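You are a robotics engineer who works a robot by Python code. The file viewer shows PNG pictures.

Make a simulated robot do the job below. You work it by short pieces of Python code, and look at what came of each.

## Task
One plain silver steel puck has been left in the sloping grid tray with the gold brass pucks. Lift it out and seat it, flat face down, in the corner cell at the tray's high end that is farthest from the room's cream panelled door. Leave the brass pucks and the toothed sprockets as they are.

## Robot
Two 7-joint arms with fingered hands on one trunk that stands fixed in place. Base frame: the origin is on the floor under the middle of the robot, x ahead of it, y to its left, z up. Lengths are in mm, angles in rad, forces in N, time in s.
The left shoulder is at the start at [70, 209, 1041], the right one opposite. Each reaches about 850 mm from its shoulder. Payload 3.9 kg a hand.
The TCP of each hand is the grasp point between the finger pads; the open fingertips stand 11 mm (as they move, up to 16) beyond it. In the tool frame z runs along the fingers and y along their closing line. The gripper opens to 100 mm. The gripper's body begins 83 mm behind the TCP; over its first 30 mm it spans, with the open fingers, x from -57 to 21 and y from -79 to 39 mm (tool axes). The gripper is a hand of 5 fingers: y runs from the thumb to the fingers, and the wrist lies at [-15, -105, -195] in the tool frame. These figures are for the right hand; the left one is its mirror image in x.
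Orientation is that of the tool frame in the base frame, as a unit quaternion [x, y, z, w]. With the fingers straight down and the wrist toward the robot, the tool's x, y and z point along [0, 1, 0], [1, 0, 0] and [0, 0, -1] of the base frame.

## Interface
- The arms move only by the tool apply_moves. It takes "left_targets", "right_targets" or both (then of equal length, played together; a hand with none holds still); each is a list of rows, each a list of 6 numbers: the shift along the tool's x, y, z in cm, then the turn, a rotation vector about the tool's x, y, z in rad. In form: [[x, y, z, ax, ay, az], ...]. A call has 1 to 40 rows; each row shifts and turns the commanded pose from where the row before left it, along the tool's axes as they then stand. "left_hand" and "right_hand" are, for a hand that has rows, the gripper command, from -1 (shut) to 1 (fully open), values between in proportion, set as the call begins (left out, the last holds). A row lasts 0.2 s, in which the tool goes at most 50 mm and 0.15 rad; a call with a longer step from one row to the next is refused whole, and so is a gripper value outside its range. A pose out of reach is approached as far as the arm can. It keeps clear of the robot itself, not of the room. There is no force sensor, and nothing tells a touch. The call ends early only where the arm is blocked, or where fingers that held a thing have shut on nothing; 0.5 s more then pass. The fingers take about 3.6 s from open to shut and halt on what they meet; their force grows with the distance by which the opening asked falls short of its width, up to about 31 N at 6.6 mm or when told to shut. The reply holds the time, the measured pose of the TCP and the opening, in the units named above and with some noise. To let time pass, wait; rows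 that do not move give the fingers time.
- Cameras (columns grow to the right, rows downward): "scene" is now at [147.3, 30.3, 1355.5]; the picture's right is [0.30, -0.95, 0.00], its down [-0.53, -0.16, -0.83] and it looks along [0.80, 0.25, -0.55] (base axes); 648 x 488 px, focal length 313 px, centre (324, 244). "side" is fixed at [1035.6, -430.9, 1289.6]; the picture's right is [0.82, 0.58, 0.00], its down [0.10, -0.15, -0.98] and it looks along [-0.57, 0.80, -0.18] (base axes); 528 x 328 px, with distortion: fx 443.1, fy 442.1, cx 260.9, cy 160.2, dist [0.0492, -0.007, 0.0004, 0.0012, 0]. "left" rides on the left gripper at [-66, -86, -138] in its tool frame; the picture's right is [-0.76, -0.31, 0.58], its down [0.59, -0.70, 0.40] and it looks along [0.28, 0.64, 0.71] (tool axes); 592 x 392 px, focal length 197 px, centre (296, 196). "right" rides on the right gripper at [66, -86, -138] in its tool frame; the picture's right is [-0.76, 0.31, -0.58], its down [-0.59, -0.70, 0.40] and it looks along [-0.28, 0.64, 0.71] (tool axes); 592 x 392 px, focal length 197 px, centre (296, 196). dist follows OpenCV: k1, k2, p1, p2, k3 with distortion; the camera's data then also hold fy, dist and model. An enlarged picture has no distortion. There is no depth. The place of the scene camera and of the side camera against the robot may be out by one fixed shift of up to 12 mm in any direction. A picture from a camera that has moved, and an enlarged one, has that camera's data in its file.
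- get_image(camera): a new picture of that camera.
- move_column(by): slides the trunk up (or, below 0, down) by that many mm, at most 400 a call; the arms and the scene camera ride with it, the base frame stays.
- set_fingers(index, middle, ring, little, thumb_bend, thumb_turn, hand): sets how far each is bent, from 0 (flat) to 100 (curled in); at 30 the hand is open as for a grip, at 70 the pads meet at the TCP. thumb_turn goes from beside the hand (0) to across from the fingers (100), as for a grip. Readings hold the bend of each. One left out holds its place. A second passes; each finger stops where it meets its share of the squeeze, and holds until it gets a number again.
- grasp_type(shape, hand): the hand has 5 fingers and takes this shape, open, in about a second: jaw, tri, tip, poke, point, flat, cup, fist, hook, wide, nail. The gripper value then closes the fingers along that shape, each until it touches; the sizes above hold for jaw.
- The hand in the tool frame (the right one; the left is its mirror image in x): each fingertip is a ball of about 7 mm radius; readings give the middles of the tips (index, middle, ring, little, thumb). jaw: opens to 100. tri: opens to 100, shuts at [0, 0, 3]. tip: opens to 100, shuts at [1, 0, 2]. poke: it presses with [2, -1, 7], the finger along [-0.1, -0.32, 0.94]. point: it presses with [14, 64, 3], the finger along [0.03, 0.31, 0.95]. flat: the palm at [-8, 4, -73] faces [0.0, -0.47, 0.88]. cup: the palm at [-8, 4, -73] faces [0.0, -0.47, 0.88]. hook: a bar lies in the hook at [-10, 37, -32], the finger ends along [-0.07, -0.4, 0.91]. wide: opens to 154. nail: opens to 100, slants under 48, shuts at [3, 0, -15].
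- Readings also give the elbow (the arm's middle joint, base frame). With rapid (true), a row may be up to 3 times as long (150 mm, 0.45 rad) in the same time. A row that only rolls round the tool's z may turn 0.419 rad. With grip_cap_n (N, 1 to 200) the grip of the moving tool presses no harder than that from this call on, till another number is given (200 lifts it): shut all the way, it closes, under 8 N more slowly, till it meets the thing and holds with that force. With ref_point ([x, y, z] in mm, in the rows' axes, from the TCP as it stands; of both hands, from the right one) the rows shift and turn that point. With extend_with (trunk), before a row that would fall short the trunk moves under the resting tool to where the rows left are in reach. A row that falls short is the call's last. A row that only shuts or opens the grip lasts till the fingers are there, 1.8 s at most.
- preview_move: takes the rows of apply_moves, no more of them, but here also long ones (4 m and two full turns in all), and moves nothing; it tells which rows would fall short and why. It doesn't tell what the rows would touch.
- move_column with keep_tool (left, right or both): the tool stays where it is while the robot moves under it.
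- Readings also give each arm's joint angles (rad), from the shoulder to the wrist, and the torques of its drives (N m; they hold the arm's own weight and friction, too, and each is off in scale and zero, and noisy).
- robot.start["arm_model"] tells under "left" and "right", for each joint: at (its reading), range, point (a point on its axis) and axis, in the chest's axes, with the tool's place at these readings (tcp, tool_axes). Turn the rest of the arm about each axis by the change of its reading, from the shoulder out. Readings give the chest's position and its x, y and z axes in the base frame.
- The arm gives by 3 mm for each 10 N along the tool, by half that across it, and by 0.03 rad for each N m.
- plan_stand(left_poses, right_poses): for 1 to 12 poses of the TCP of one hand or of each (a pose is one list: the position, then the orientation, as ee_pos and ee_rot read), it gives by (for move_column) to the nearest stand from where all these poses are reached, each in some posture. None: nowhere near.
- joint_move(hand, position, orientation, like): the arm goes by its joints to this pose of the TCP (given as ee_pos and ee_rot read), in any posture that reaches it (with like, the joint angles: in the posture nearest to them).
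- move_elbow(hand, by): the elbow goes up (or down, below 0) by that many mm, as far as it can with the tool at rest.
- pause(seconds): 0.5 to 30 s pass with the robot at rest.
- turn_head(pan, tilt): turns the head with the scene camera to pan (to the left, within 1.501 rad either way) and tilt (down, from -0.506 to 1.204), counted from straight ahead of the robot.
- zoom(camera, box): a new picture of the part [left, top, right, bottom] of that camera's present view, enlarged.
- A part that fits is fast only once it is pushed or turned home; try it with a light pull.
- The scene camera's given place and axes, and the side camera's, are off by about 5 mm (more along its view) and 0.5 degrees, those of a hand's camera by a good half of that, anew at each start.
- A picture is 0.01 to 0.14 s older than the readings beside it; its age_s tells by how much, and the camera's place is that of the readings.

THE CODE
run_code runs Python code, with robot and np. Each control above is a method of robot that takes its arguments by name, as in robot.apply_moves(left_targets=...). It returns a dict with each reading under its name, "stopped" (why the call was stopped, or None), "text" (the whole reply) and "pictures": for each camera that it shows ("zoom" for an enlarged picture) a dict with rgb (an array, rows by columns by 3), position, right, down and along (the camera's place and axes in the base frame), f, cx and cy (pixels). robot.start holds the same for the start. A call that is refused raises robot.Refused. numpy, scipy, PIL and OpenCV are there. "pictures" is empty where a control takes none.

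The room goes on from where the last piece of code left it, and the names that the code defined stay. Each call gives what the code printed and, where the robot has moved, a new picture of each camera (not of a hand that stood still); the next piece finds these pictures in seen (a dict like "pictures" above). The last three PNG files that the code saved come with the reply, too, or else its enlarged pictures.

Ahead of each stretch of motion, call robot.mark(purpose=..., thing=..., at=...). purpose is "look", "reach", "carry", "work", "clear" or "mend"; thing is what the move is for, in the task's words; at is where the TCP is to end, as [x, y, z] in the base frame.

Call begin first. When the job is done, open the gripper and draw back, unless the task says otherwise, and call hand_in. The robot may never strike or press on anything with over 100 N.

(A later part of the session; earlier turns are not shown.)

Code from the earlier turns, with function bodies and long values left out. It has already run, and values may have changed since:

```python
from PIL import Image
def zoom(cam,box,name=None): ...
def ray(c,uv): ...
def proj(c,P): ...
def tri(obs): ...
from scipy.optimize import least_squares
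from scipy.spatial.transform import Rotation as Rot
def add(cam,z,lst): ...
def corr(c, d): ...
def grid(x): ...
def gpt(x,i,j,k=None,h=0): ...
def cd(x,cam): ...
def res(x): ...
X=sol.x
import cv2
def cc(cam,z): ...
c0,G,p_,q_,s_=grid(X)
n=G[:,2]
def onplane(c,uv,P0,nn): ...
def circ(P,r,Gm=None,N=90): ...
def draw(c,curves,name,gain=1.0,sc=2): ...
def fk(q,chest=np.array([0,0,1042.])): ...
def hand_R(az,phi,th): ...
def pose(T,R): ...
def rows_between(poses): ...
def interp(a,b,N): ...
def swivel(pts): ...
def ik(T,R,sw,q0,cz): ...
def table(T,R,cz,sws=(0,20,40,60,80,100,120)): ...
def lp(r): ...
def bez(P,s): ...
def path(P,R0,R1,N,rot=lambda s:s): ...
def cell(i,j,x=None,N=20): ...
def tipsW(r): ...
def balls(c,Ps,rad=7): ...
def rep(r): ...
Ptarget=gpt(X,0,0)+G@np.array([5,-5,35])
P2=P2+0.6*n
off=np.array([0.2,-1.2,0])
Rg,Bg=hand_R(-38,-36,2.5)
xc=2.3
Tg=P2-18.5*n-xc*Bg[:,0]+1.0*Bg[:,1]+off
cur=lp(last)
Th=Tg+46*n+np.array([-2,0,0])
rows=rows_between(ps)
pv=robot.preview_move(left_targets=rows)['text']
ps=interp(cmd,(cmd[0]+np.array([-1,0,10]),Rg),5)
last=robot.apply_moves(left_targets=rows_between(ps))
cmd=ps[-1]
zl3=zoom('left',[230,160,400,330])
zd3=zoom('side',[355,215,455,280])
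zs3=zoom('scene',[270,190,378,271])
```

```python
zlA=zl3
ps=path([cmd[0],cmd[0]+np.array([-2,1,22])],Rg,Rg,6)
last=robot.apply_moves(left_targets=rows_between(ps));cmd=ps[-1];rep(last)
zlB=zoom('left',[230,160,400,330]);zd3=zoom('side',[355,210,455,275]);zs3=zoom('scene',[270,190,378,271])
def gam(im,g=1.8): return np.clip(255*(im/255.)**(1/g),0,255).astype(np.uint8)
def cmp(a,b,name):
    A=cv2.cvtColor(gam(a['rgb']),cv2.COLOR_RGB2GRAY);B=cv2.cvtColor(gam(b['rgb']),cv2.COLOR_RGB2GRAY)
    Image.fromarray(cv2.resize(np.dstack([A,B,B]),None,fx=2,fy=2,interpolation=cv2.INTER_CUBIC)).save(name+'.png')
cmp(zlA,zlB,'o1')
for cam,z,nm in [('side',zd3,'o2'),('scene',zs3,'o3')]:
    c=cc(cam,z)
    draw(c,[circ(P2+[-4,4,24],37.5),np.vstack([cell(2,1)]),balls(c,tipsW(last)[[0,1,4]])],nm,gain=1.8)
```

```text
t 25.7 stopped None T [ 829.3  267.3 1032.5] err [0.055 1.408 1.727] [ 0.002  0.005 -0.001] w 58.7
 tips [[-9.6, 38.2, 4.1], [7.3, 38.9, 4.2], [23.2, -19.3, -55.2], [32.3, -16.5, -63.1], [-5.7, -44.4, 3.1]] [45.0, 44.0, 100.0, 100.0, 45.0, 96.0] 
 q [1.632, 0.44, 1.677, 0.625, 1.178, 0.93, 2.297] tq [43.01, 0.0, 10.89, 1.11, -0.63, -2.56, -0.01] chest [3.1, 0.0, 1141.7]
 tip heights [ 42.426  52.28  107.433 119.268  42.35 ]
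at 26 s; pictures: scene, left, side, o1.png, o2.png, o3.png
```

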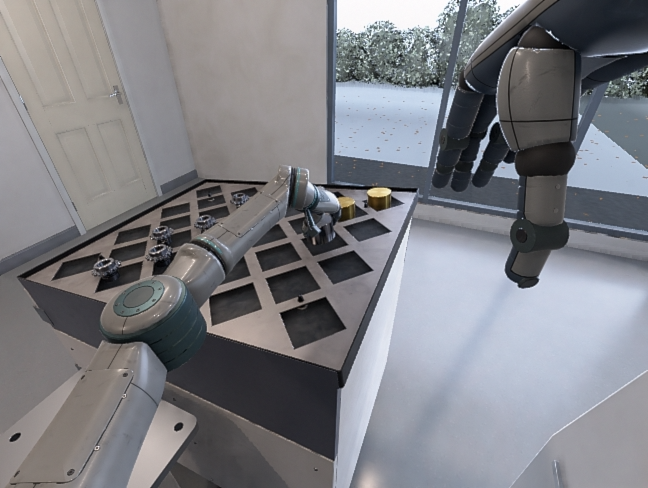

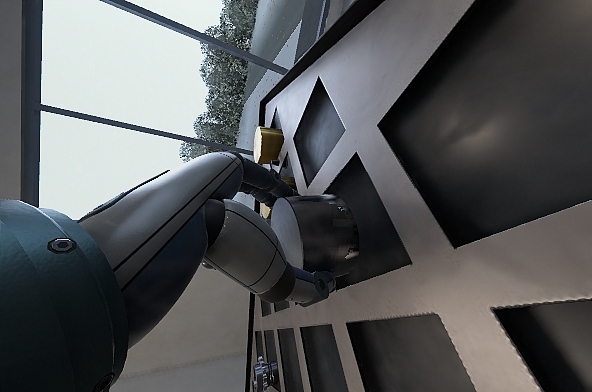

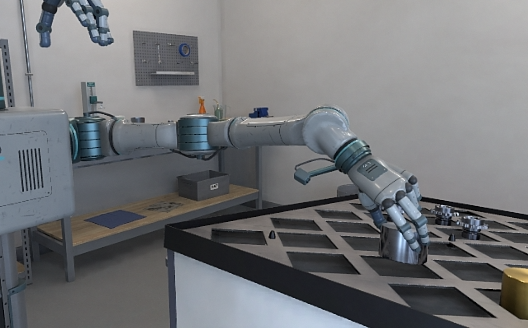

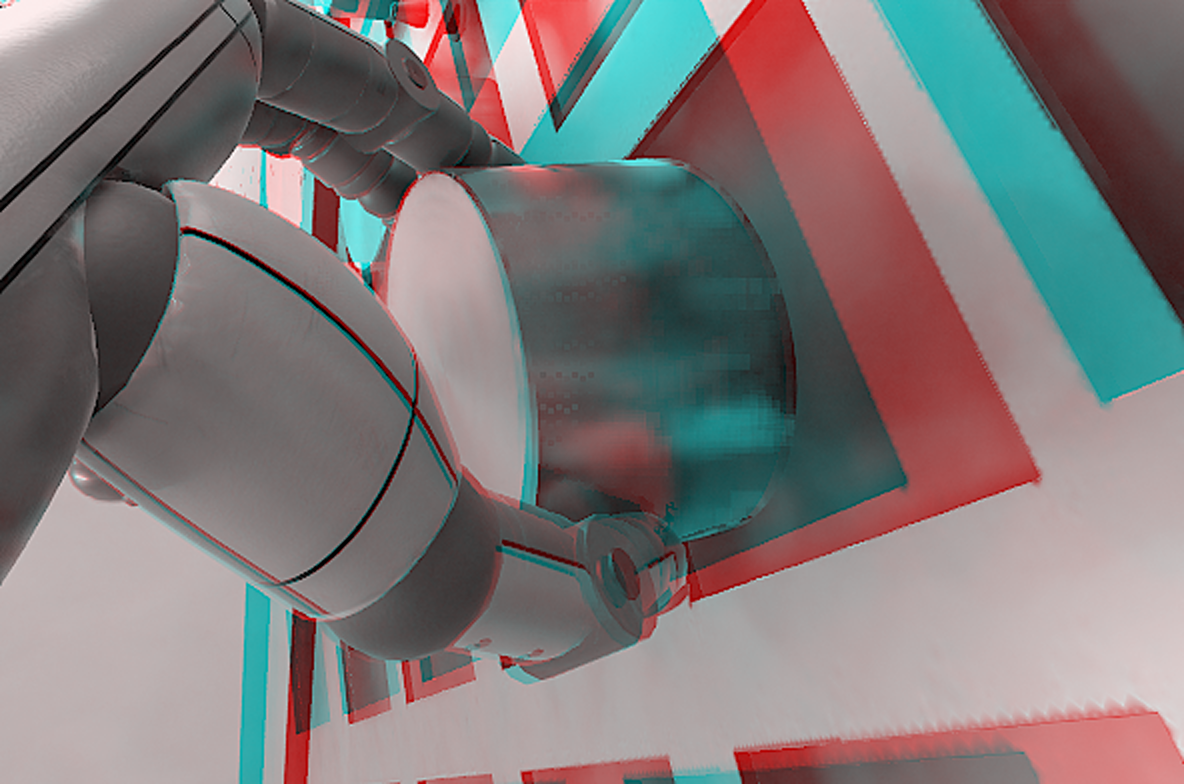

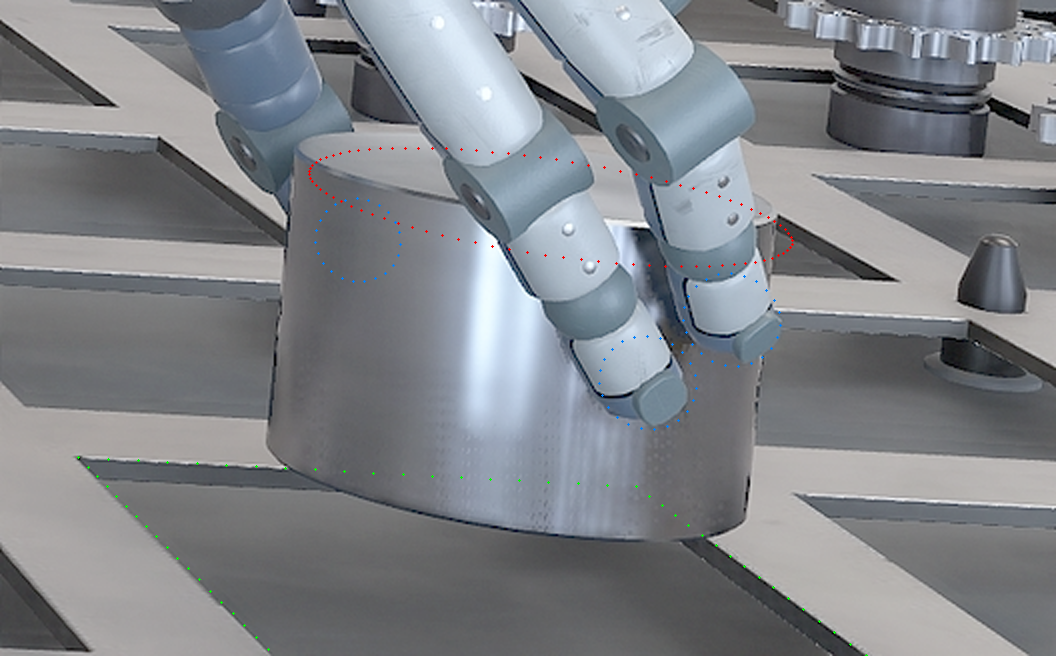

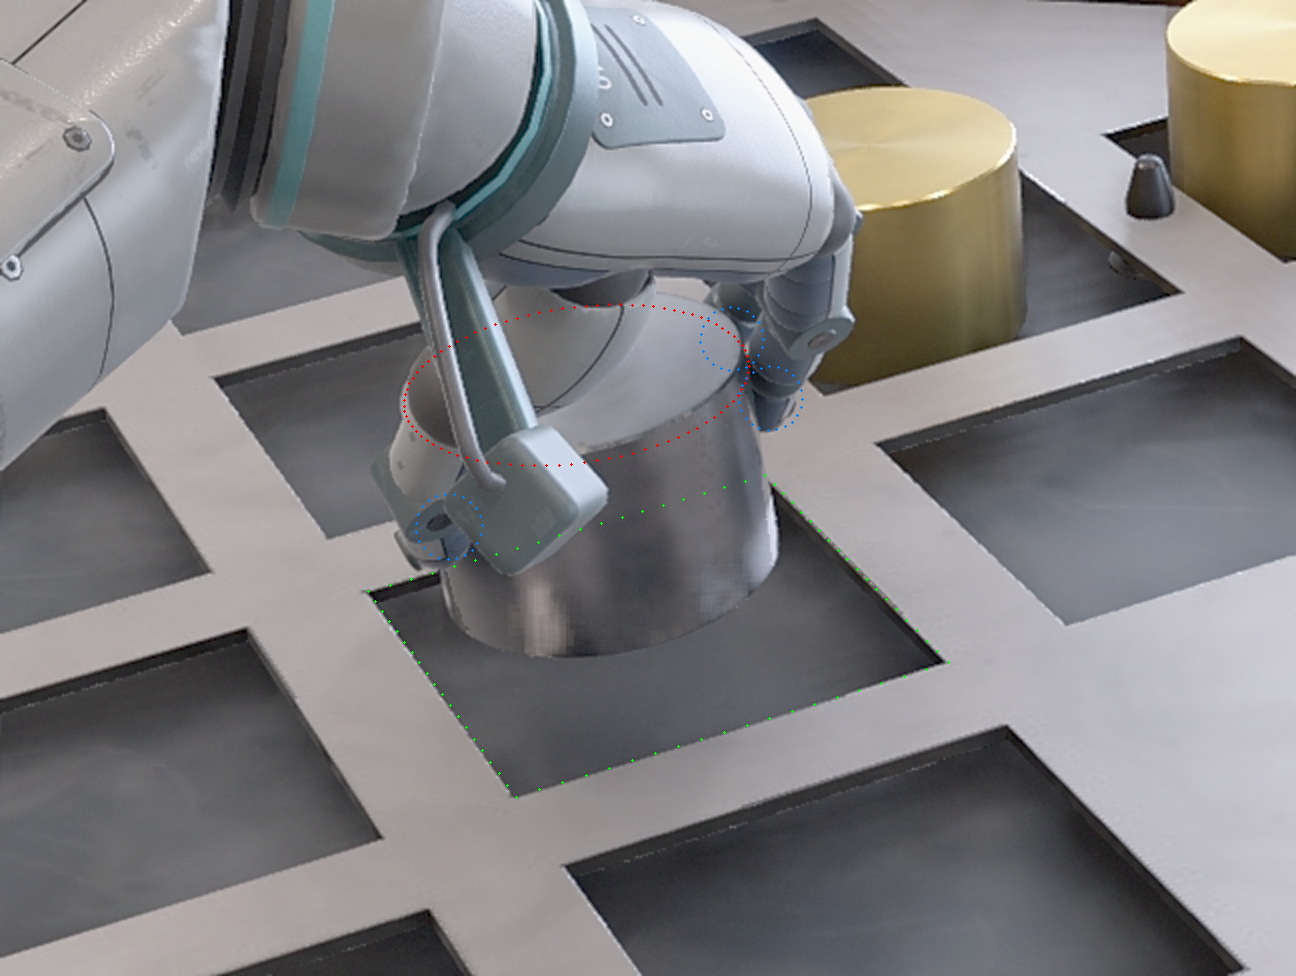

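```python
r=robot.zoom(camera='left',box=[230,160,400,330]);zlC=r['pictures']['zoom'];print(r['text'])
cmp(zlB,zlC,'o1')
Image.fromarray(cv2.resize(gam(zlC['rgb']),None,fx=2,fy=2,interpolation=cv2.INTER_CUBIC)).save('o2.png')
```

```text
2.31 times; it has an f, cx and cy of its own
at 26 s; pictures: o1.png, o2.png
```

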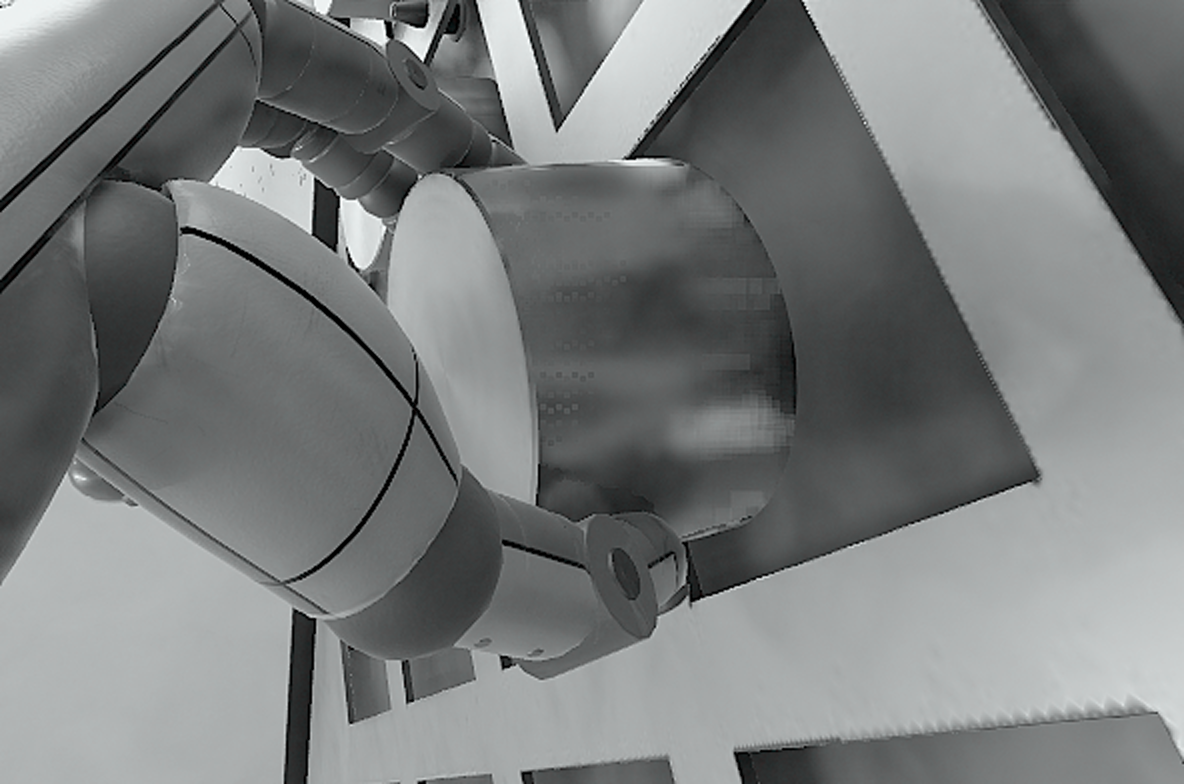

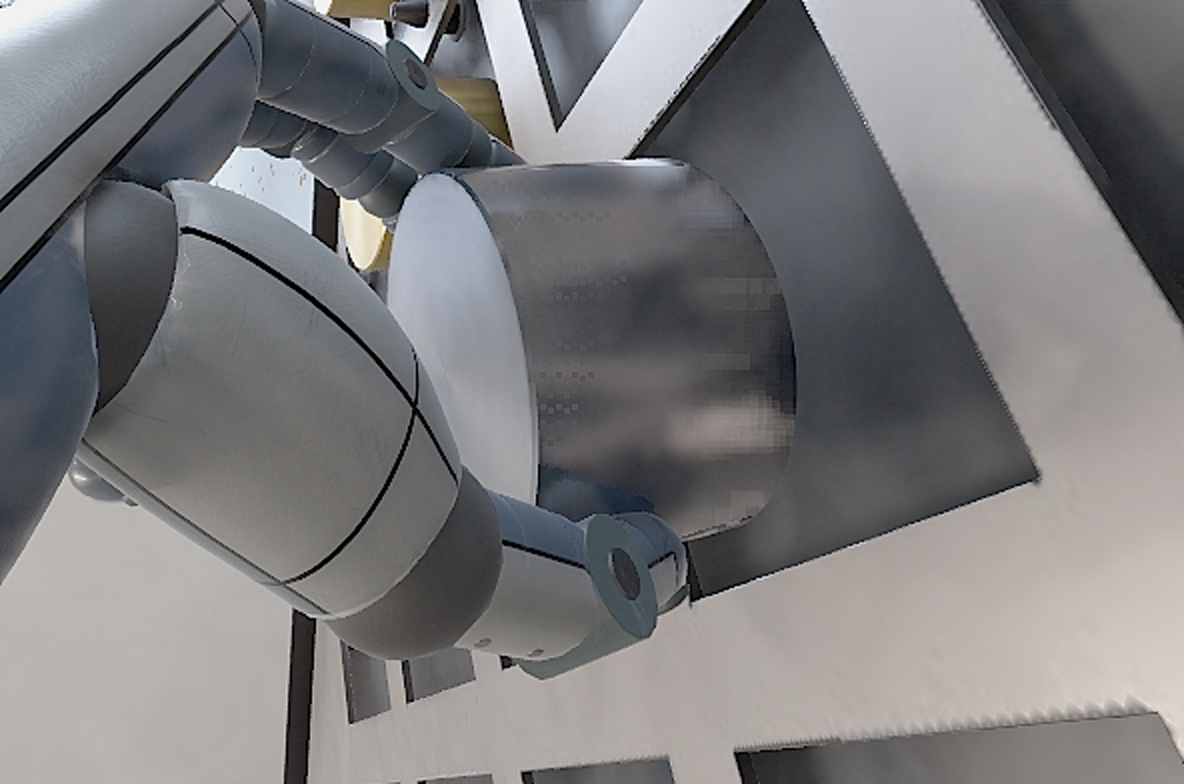

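```python
def fitpuck(data,P0):
    def model(x):
        Gm=Rot.from_rotvec(G@np.array([x[3],x[4],0])).as_matrix()@G
        return x[:3],Gm
    def f(x):
        P,Gm=model(x);r=[]
        for c,top,bot,sc in data:
            for pts,h in((top,0),(bot,50)):
                if not pts: continue
                uv=proj(c,circ(P-h*Gm[:,2],37.5,Gm,1500));k=np.linalg.norm(P-c['position'])/c['f']
                for p in pts: r.append(np.min(np.linalg.norm(uv-np.array(p)/sc,axis=1))*k)
        return np.array(r)
    s=least_squares(f,np.r_[P0,0,0],x_scale=[1,1,1,.02,.02],diff_step=None,loss='soft_l1')
    P,Gm=model(s.x);return P,Gm,np.sqrt((s.fun**2).mean())
dS=(cc('side',zd3),[(296,155),(340,178),(420,198),(630,224),(340,133)],[(268,445),(320,482),(420,512),(530,533),(640,541),(720,535),(745,522)],2)
dC=(cc('scene',zs3),[(600,448),(680,418),(735,375),(740,335),(690,297)],[(450,622),(500,648),(580,657),(660,641),(730,610),(776,560)],2)
Ph,Gh,e=fitpuck([dS,dC],P2+[-4,4,29]);print(Ph,e,'axis in B',Bg.T@Gh[:,2],'bottom centre height',(Ph-50*Gh[:,2]-c0)@n)
Tm,Rm=lp(last)
bot_t=Rm.T@(Ph-50*Gh[:,2]-Tm);ax_t=Rm.T@Gh[:,2];print(bot_t,ax_t)
def place_pose(az,uv,h,frac=1.0,Rb=None):
    R=hand_R(az,-36,2.5)[0] if Rb is None else Rb
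    a=R@ax_t;R=Rot.from_rotvec(np.cross(a,n)*frac).as_matrix()@R
    return gpt(X,0,0)+G@np.array([uv[0],uv[1],h])-R@bot_t,R
Tov,Rp=place_pose(-64,(2,-3),24,0.8)
print(Tov);table(Tov,Rp,1141,(70,80,90,100))
def path2(P,R0,R1,N):
    rv=Rot.from_matrix(R0.T@R1).as_rotvec()
    ss=np.linspace(0,1,N+1);ss=3*ss**2-2*ss**3
    return [(bez(P,s),R0@Rot.from_rotvec(rv*s).as_matrix()) for s in ss]
ps=path2([cmd[0],cmd[0]+np.array([-50,-10,28]),Tov+np.array([15,5,30]),Tov],Rg,Rp,22)
pin=gpt(X,0.5,0)
print([(int(((t+r@bot_t)-c0)@n),int(np.linalg.norm((t+r@bot_t-pin)[:2]))) for t,r in ps])
rows=rows_between(ps)
print(robot.preview_move(left_targets=rows+rows_between(interp(ps[-1],place_pose(-64,(3,-3),-16,0.8),3)))['text'])
```

```text
[ 826.259  274.997 1045.512] 0.4187810417867811 axis in B [ 0.004 -0.043 -0.999] bottom centre height 13.759551611712636
[-18.971  -5.489  30.663] [ 0.59  -0.005 -0.808]
[ 545.179  196.362 1055.119]
   70 [0.86 1.21 2.59 2.15 0.94 1.28 2.34] [ 0.86  1.21  2.59  2.15 -1.48 -1.28 -0.09]
   80 [1.23 1.32 2.16 2.15 1.08 1.11 2.43] [ 4.37  1.82 -0.98  2.15 -1.46 -1.11 -0.11]
   90 [1.95 1.36 1.4  2.15 1.22 0.94 2.51] [ 1.95  1.36  1.4   2.15 -1.43 -0.94 -0.13]
   100 [2.54 1.28 0.77 2.15 1.36 0.78 2.57] [ 2.54  1.28  0.76  2.15 -1.38 -0.78 -0.17]
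[(11, 235), (12, 234), (13, 231), (15, 226), (18, 218), (21, 207), (24, 192), (28, 174), (31, 153), (34, 129), (37, 104), (39, 78), (40, 53), (40, 32), (39, 21), (38, 25), (36, 36), (33, 45), (30, 52), (28, 56), (26, 59), (24, 60), (24, 60)]
every row is in reach
left fingertips at the last pose, as now bent (base frame): [[556.0, 154.0, 1012.0], [569.0, 162.0, 1021.0], [524.0, 211.0, 1073.0], [527.0, 212.0, 1085.0], [522.0, 230.0, 1005.0]]
at 26 s; pictures: scene, side
```

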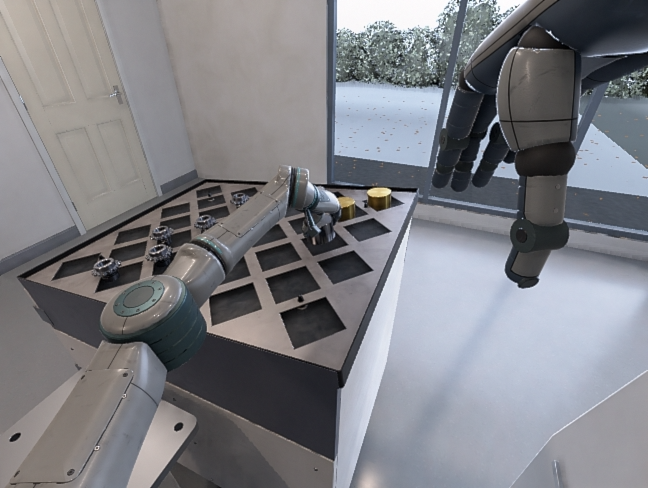

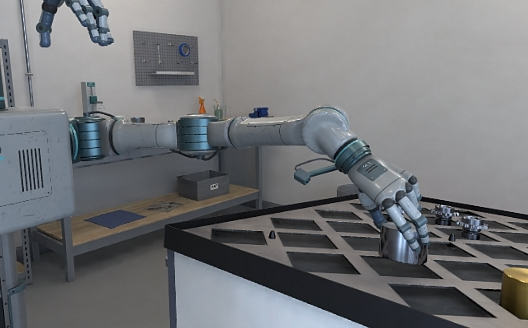

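```python
Tend=place_pose(-64,(3,-3),-15,0.8)[0]
robot.mark(purpose='carry',thing='silver steel puck',at=[float(a) for a in Tend])
last=robot.apply_moves(left_targets=rows);cmd=ps[-1];rep(last)
zlD=zoom('left',[230,160,400,330]);zd6=zoom('side',[185,180,305,260]);zs6=zoom('scene',[250,255,380,355])
Tm,Rm=lp(last);pb=Tm+Rm@bot_t;pa=Rm@ax_t
def frame(a): return Rot.from_rotvec(np.cross(n,a)).as_matrix()@G
for cam,z,nm in [('left',zlD,'o1'),('side',zd6,'o2'),('scene',zs6,'o3')]:
    c=cc(cam,z)
    draw(c,[np.vstack([circ(pb,37.5,frame(pa)),circ(pb+50*pa,37.5,frame(pa))]),cell(0,0),balls(c,tipsW(last)[[0,1,4]])],nm,gain=1.8)
```

```text
t 30.9 stopped None T [ 543.5  198.  1055.6] err [-1.679  1.638  0.481] [-0.004  0.004  0.004] w 58.7
 tips [[-9.4, 38.3, 3.7], [7.3, 38.9, 4.2], [23.2, -19.3, -55.2], [32.3, -16.5, -63.1], [-4.6, -44.5, 4.3]] [45.0, 44.0, 100.0, 100.0, 45.0, 97.0] 
 q [1.724, 1.37, 1.642, 2.164, 1.175, 1.0, 2.499] tq [22.67, -2.1, 18.74, -2.36, -1.5, -2.91, -0.11] chest [0.6, 1.3, 1141.1]
 tip heights [ 52.415  61.786 118.826 130.578  54.124]
at 31 s; pictures: scene, left, side, o1.png, o2.png, o3.png
```

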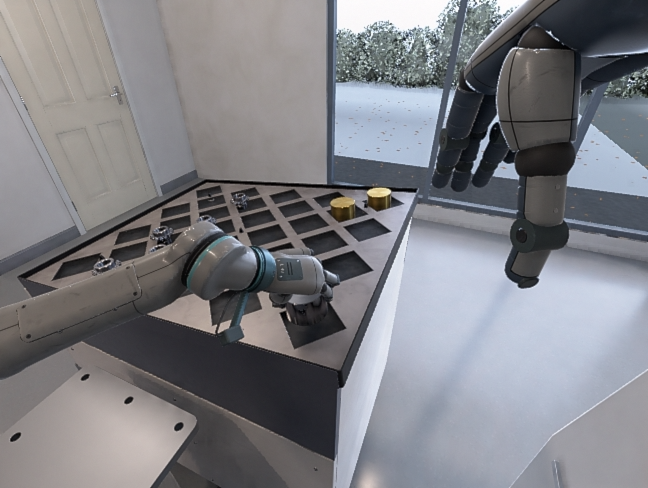

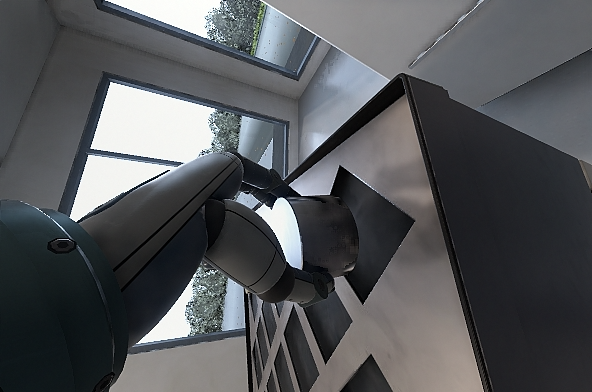

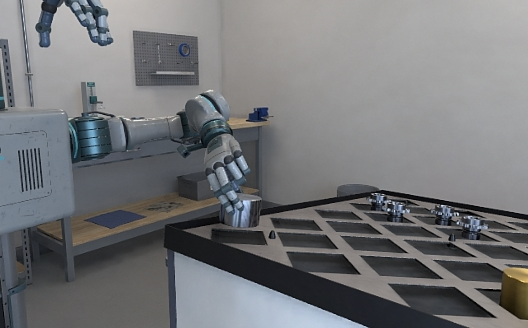

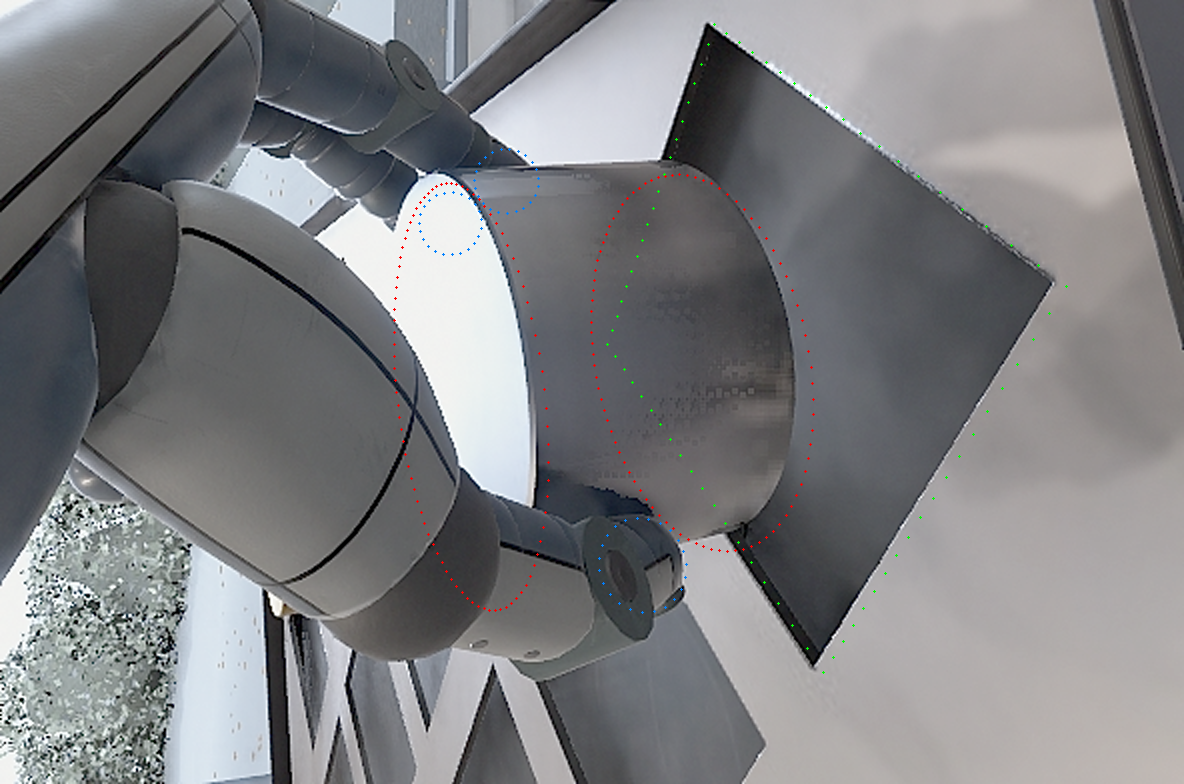

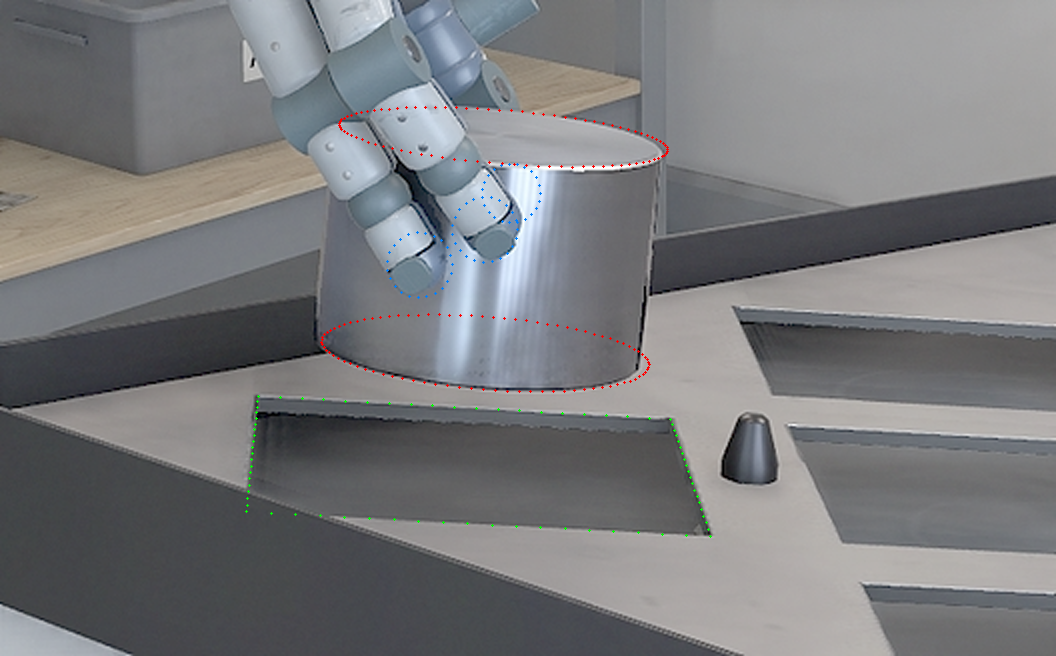

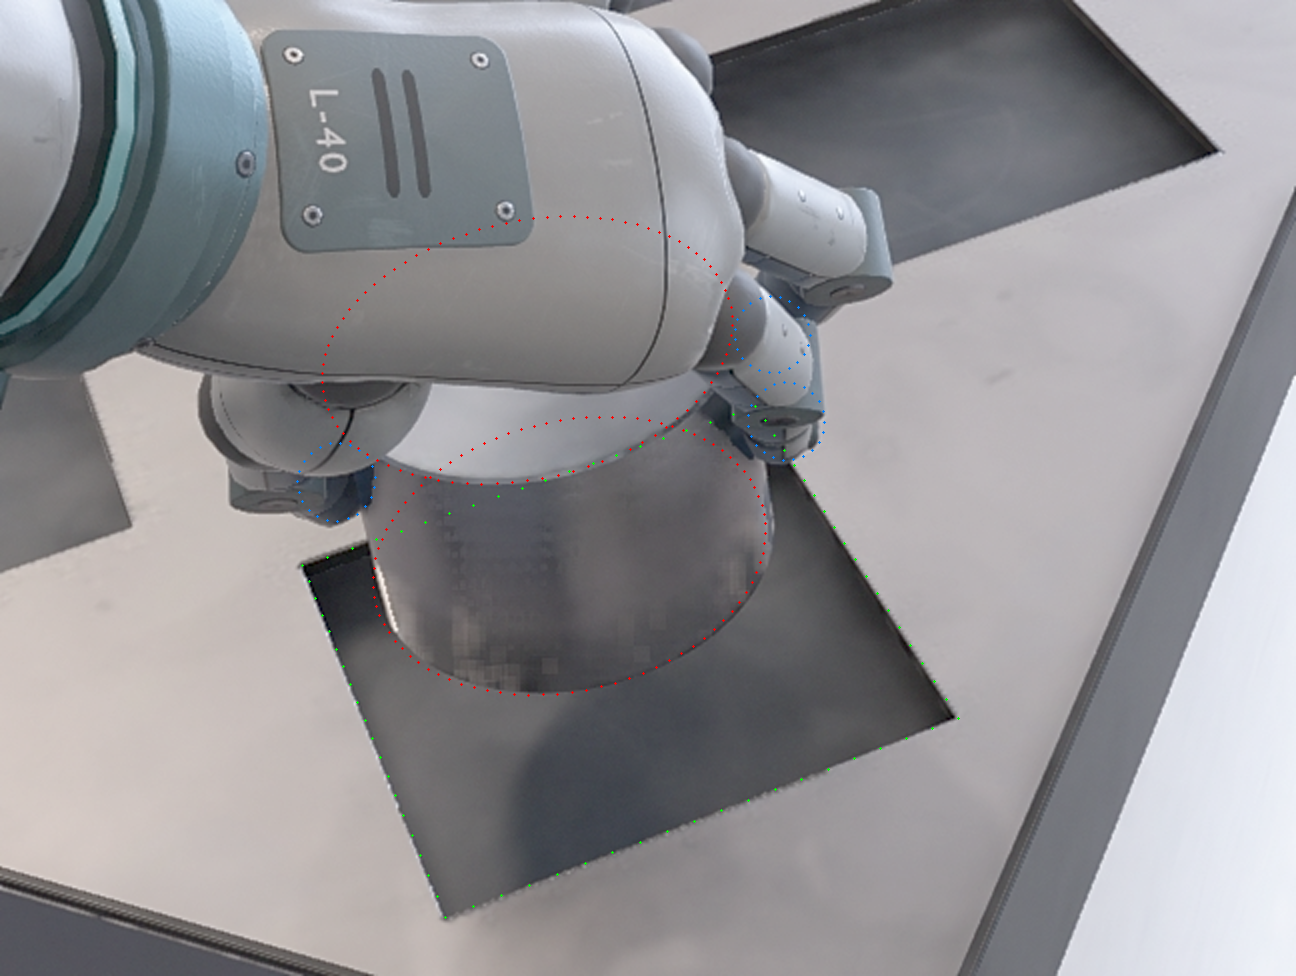

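```python
print('puck in cell',G.T@(pb-c0),G.T@pa)
ds=[2,6,12,19,26,31.5,35.5,38.5,40.5,42,43.5]
ps=[cmd]+[(cmd[0]-d*n+G[:,0]*2.5*min(1,d/25),Rp) for d in ds]
last=robot.apply_moves(left_targets=rows_between(ps));cmd=ps[-1];rep(last)
zlD=zoom('left',[230,160,400,330]);zd6=zoom('side',[185,180,305,260]);zs6=zoom('scene',[250,255,380,355])
pf=c0+G@np.array([3,-3,-15])
for cam,z,nm in [('left',zlD,'o1'),('side',zd6,'o2'),('scene',zs6,'o3')]:
    c=cc(cam,z)
    draw(c,[np.vstack([circ(pf,37.5),circ(pf+50*n,37.5)]),cell(0,0)],nm,gain=1.8)
```

```text
puck in cell [ 1.488 -5.258 24.627] [ 0.008 -0.011  1.   ]
t 33.6 stopped None T [ 544.2  193.3 1015.5] err [-2.319  0.622  3.776] [ 0.001  0.001 -0.003] w 58.8
 tips [[-10.6, 39.2, 3.6], [7.3, 38.9, 4.2], [23.2, -19.3, -55.2], [32.3, -16.5, -63.1], [-3.6, -43.4, 3.7]] [45.0, 44.0, 100.0, 100.0, 45.0, 97.0] 
 q [1.665, 1.377, 1.583, 2.185, 1.105, 0.897, 2.557] tq [20.68, -1.5, 15.98, -0.88, -0.96, -2.15, 0.0] chest [0.1, 1.2, 1141.2]
 tip heights [11.264 21.306 78.489 90.241 15.007]
at 34 s; pictures: scene, left, side, o1.png, o2.png, o3.png
```

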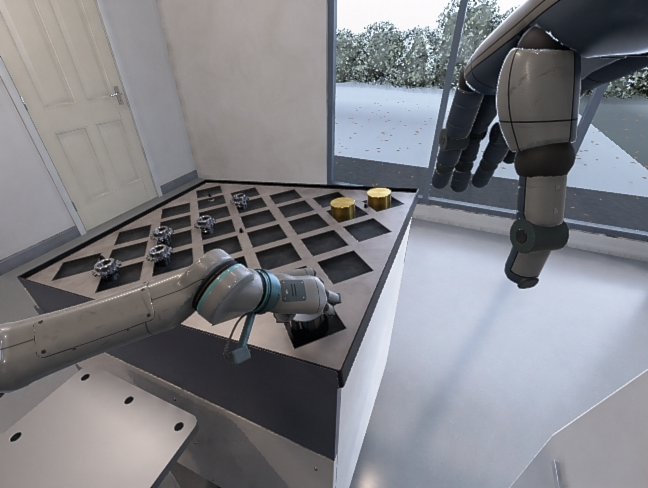

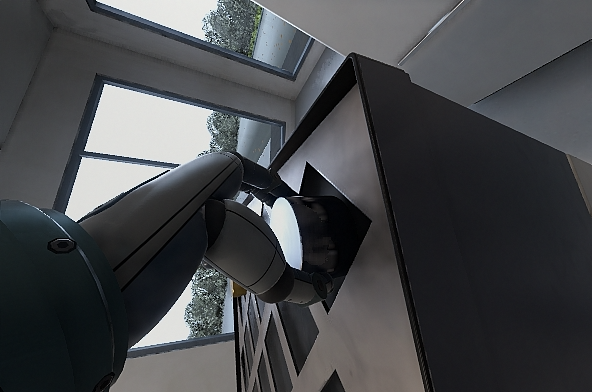

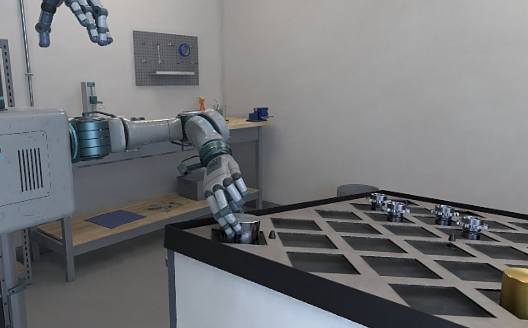

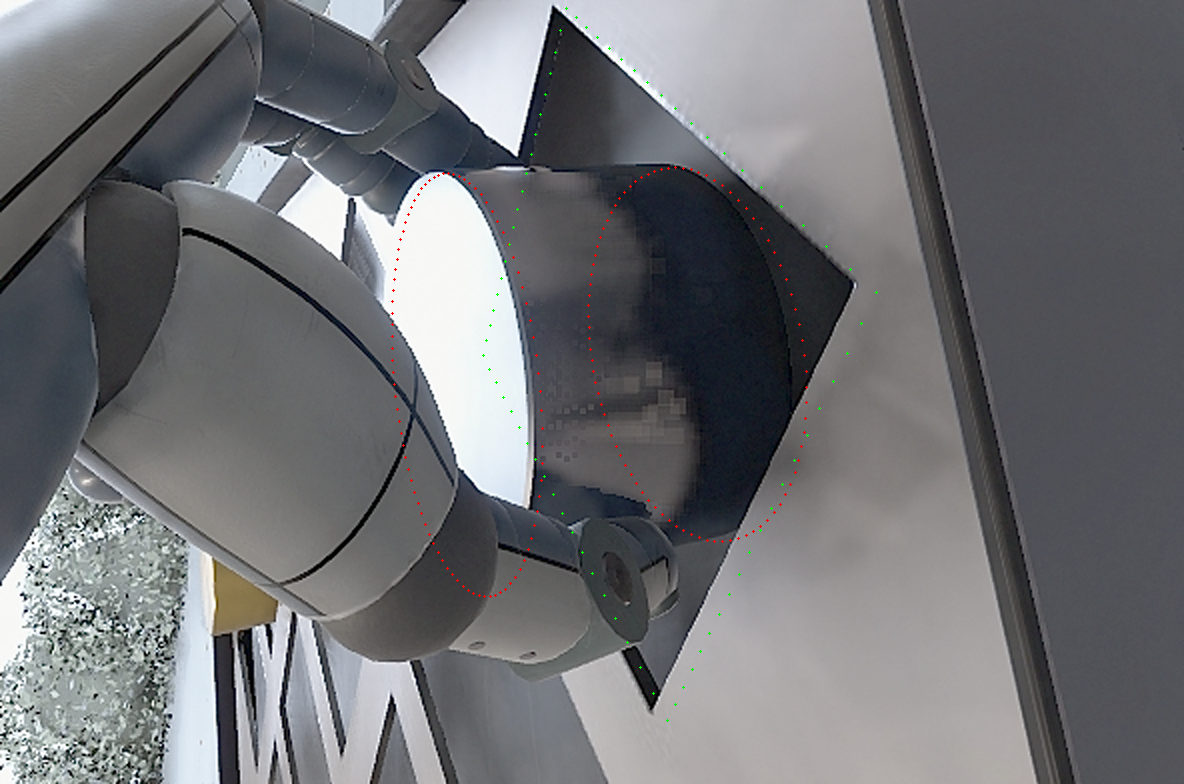

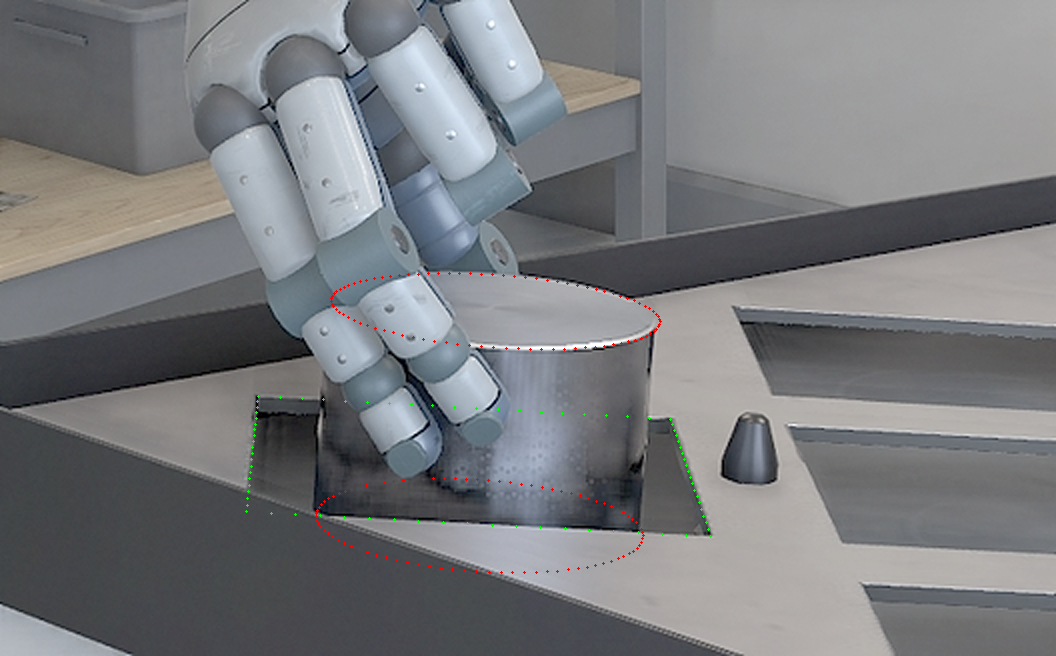

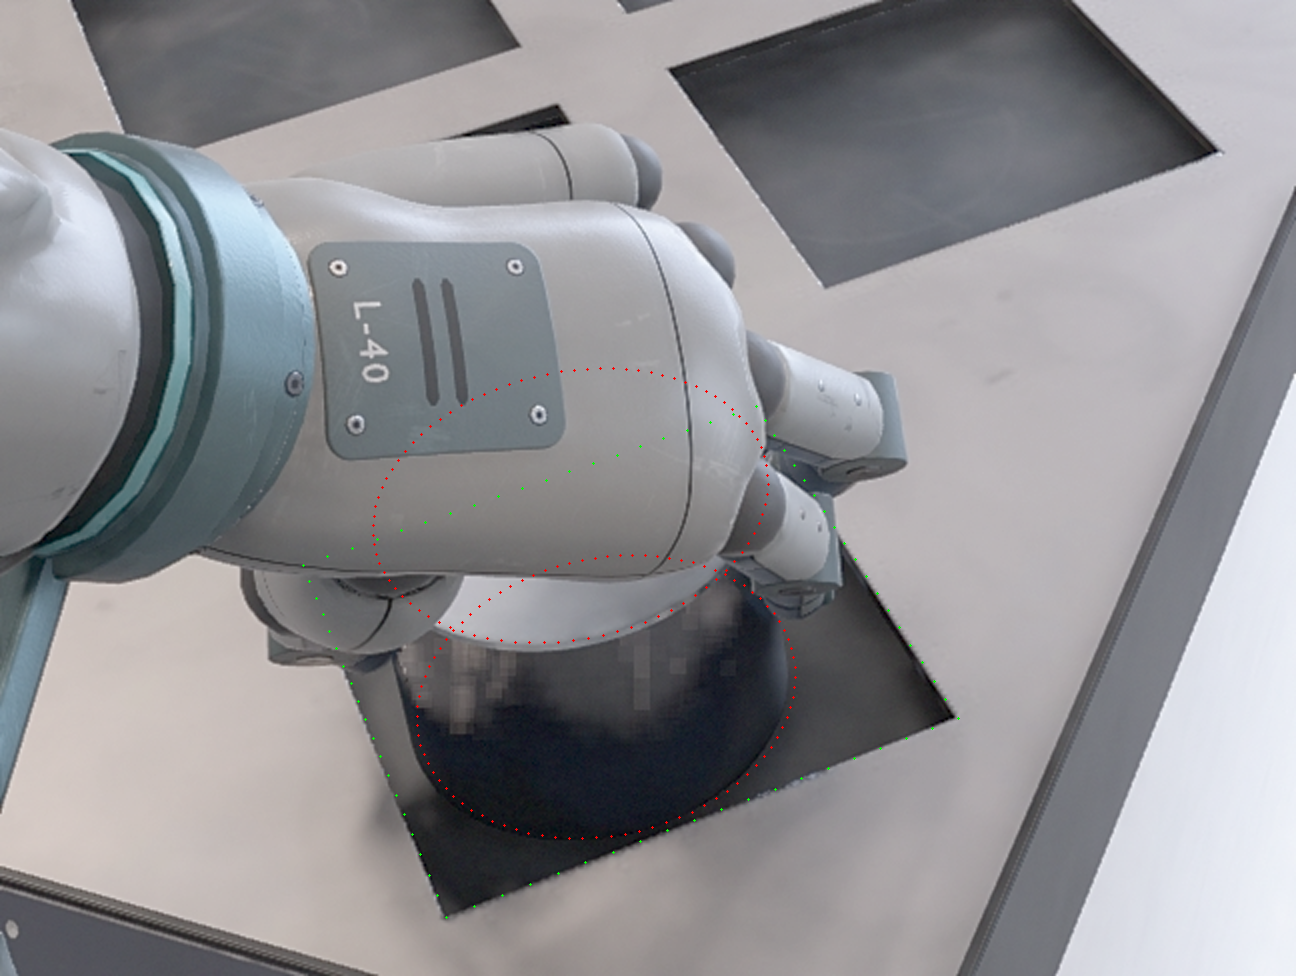

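```python
Tclear=np.array([520,300,1190.])
robot.mark(purpose='clear',thing='silver steel puck',at=[float(a) for a in Tclear])
last=robot.apply_moves(left_targets=[[0]*6],left_hand=1);rep(last)
k=0
while last['left_width']<95 and k<4:
    last=robot.pause(seconds=0.6);rep(last);k+=1
ft=np.array(last['left_fingertips'])
if ft[0,1]-ft[4,1]>105:
    ps=path([cmd[0],cmd[0]+110*n,Tclear],Rp,Rp,11)
    rows=rows_between(ps);pv=robot.preview_move(left_targets=rows)['text'];print(pv)
    print([np.round(G.T@(t-cmd[0]),0).tolist() for t,r in ps[:5]])
    if pv.startswith('every row'):
        last=robot.apply_moves(left_targets=rows);cmd=ps[-1];rep(last)
zd6=zoom('side',[185,180,305,260]);zs6=zoom('scene',[250,255,380,355])
for cam,z,nm in [('side',zd6,'o2'),('scene',zs6,'o3')]:
    c=cc(cam,z)
    draw(c,[np.vstack([circ(pf,37.5),circ(pf+50*n,37.5)]),cell(0,0)],nm,gain=1.8)
```

```text
t 35.7 stopped None T [ 544.5  192.6 1012.8] err [-2.019 -0.078  1.076] [-0.     0.003 -0.002] w 98.6
 tips [[-9.0, 56.6, 0.3], [8.1, 57.0, 3.6], [22.9, -16.2, -41.5], [33.7, -15.4, -49.2], [0.0, -57.2, 2.9]] [30.0, 30.0, 94.0, 96.0, 29.0, 98.0] 
 q [1.662, 1.374, 1.578, 2.18, 1.103, 0.887, 2.562] tq [12.66, -0.1, 9.56, -0.72, -0.38, -0.67, 0.12] chest [-0.2, -0.1, 1141.7]
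 tip heights [12.202 19.563 64.491 77.066 14.945]
every row is in reach
left fingertips at the last pose, as now bent (base frame): [[537.0, 247.0, 1193.0], [552.0, 254.0, 1198.0], [507.0, 319.0, 1236.0], [510.0, 321.0, 1248.0], [495.0, 353.0, 1183.0]]
[[0.0, 0.0, 0.0], [0.0, -0.0, 10.0], [0.0, -1.0, 26.0], [1.0, -4.0, 46.0], [3.0, -9.0, 68.0]]
t 38.3 stopped None T [ 516.8  299.9 1193.1] err [-3.2 -0.1  3.1] [-0.     0.001 -0.002] w 98.6
 tips [[-9.0, 56.6, 0.3], [8.1, 57.0, 3.6], [22.9, -16.2, -41.5], [33.7, -15.4, -49.2], [0.0, -57.2, 2.9]] [30.0, 30.0, 94.0, 96.0, 29.0, 98.0] 
 q [1.995, 1.459, 1.754, 1.92, 1.449, 1.417, 2.004] tq [11.83, -3.97, 8.62, -2.2, 0.0, -0.54, 0.02] chest [-0.4, 0.0, 1141.6]
 tip heights [203.802 211.193 256.064 268.647 206.516]
at 38 s; pictures: scene, left, side, o2.png, o3.png
```

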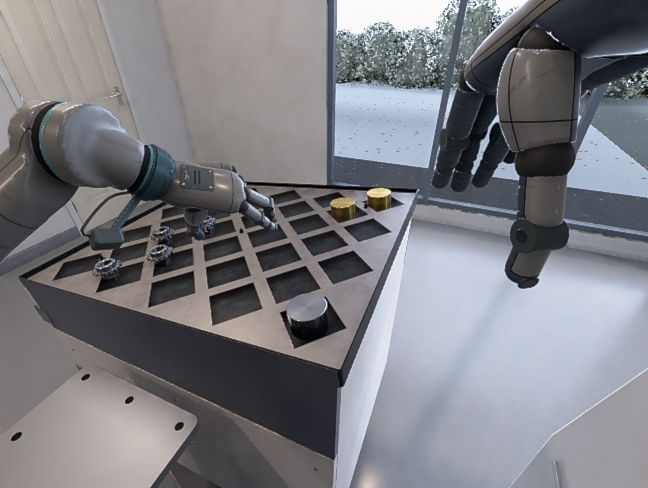

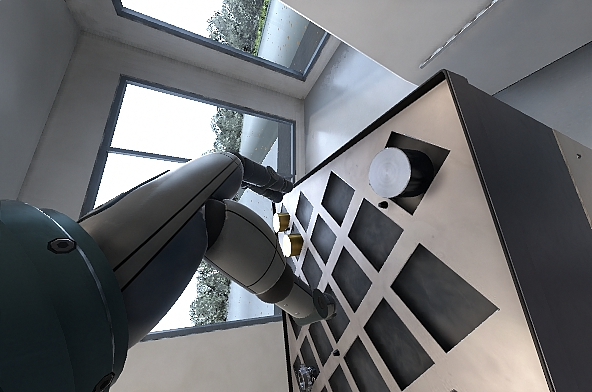

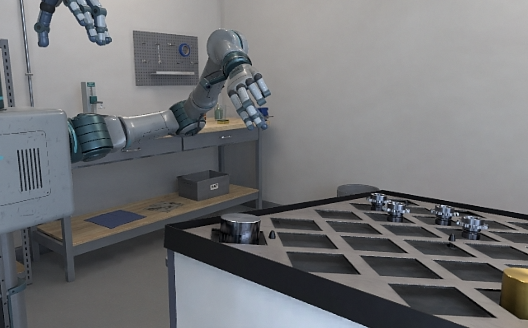

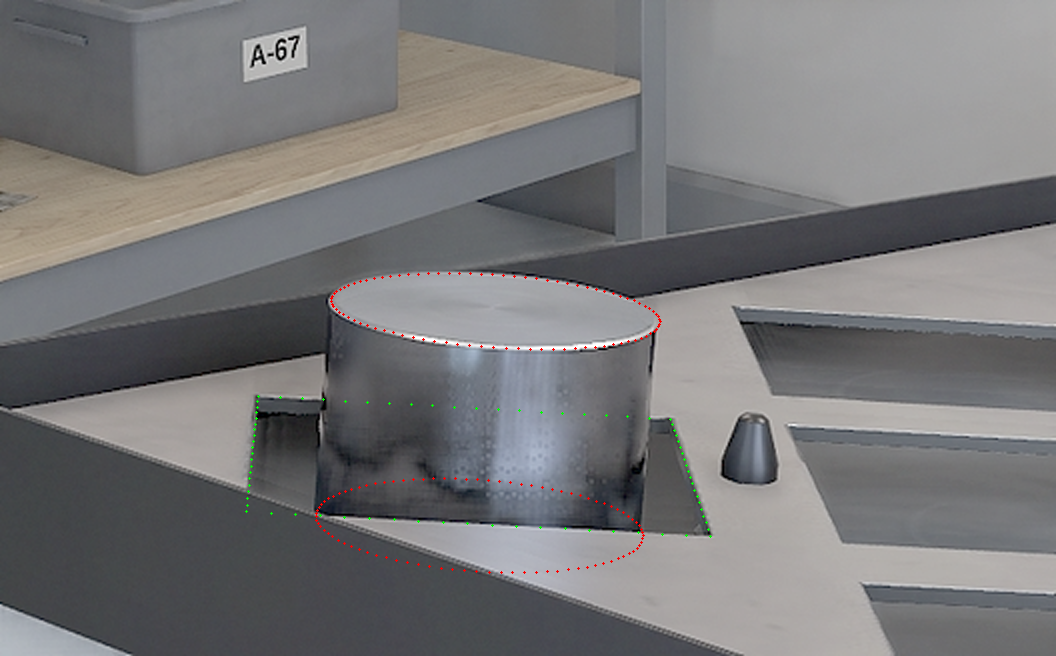

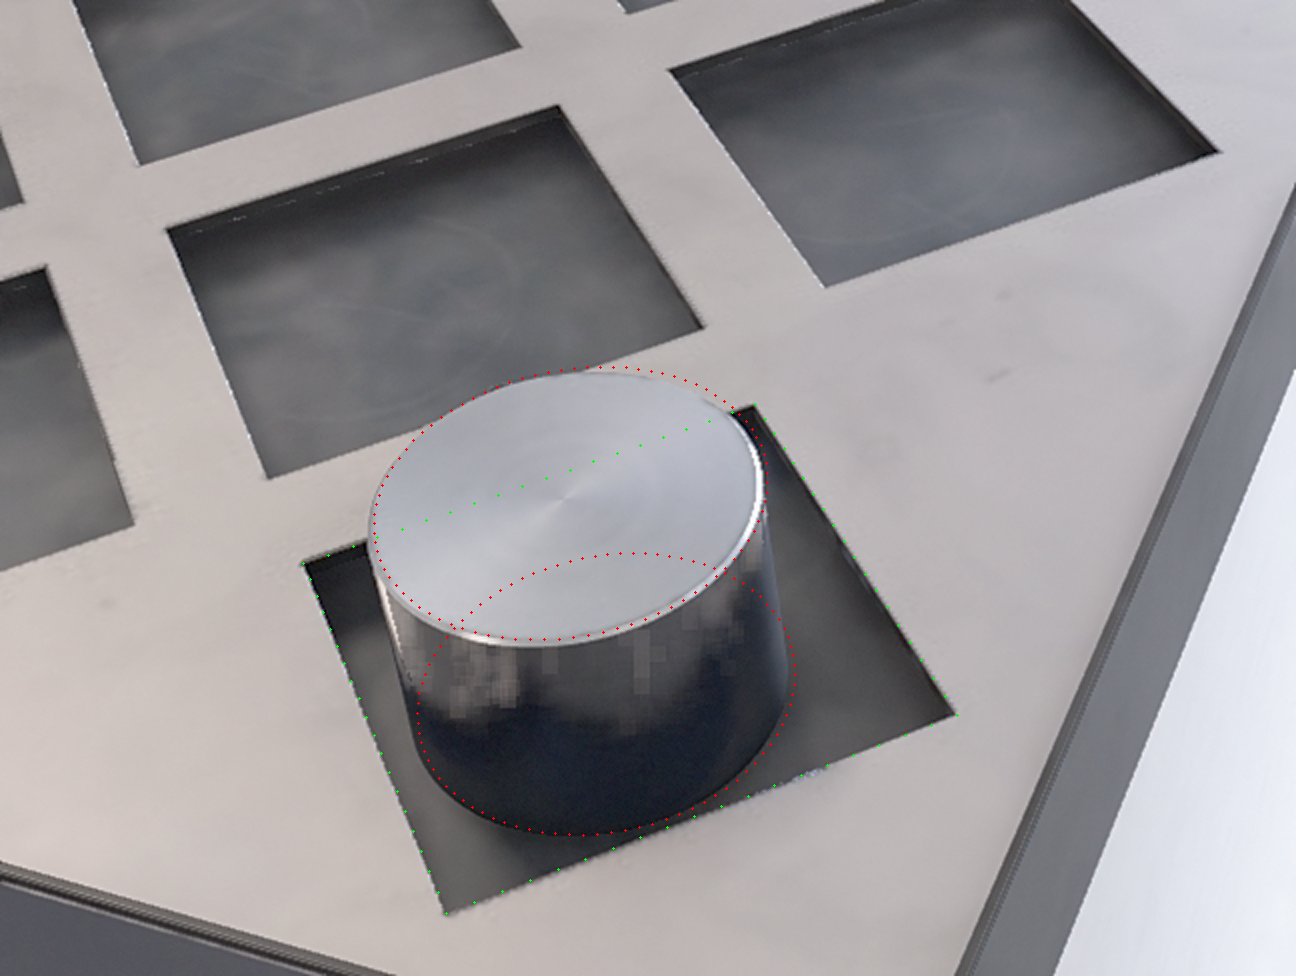

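Request:
hand_in()

```text
Handed in.
```

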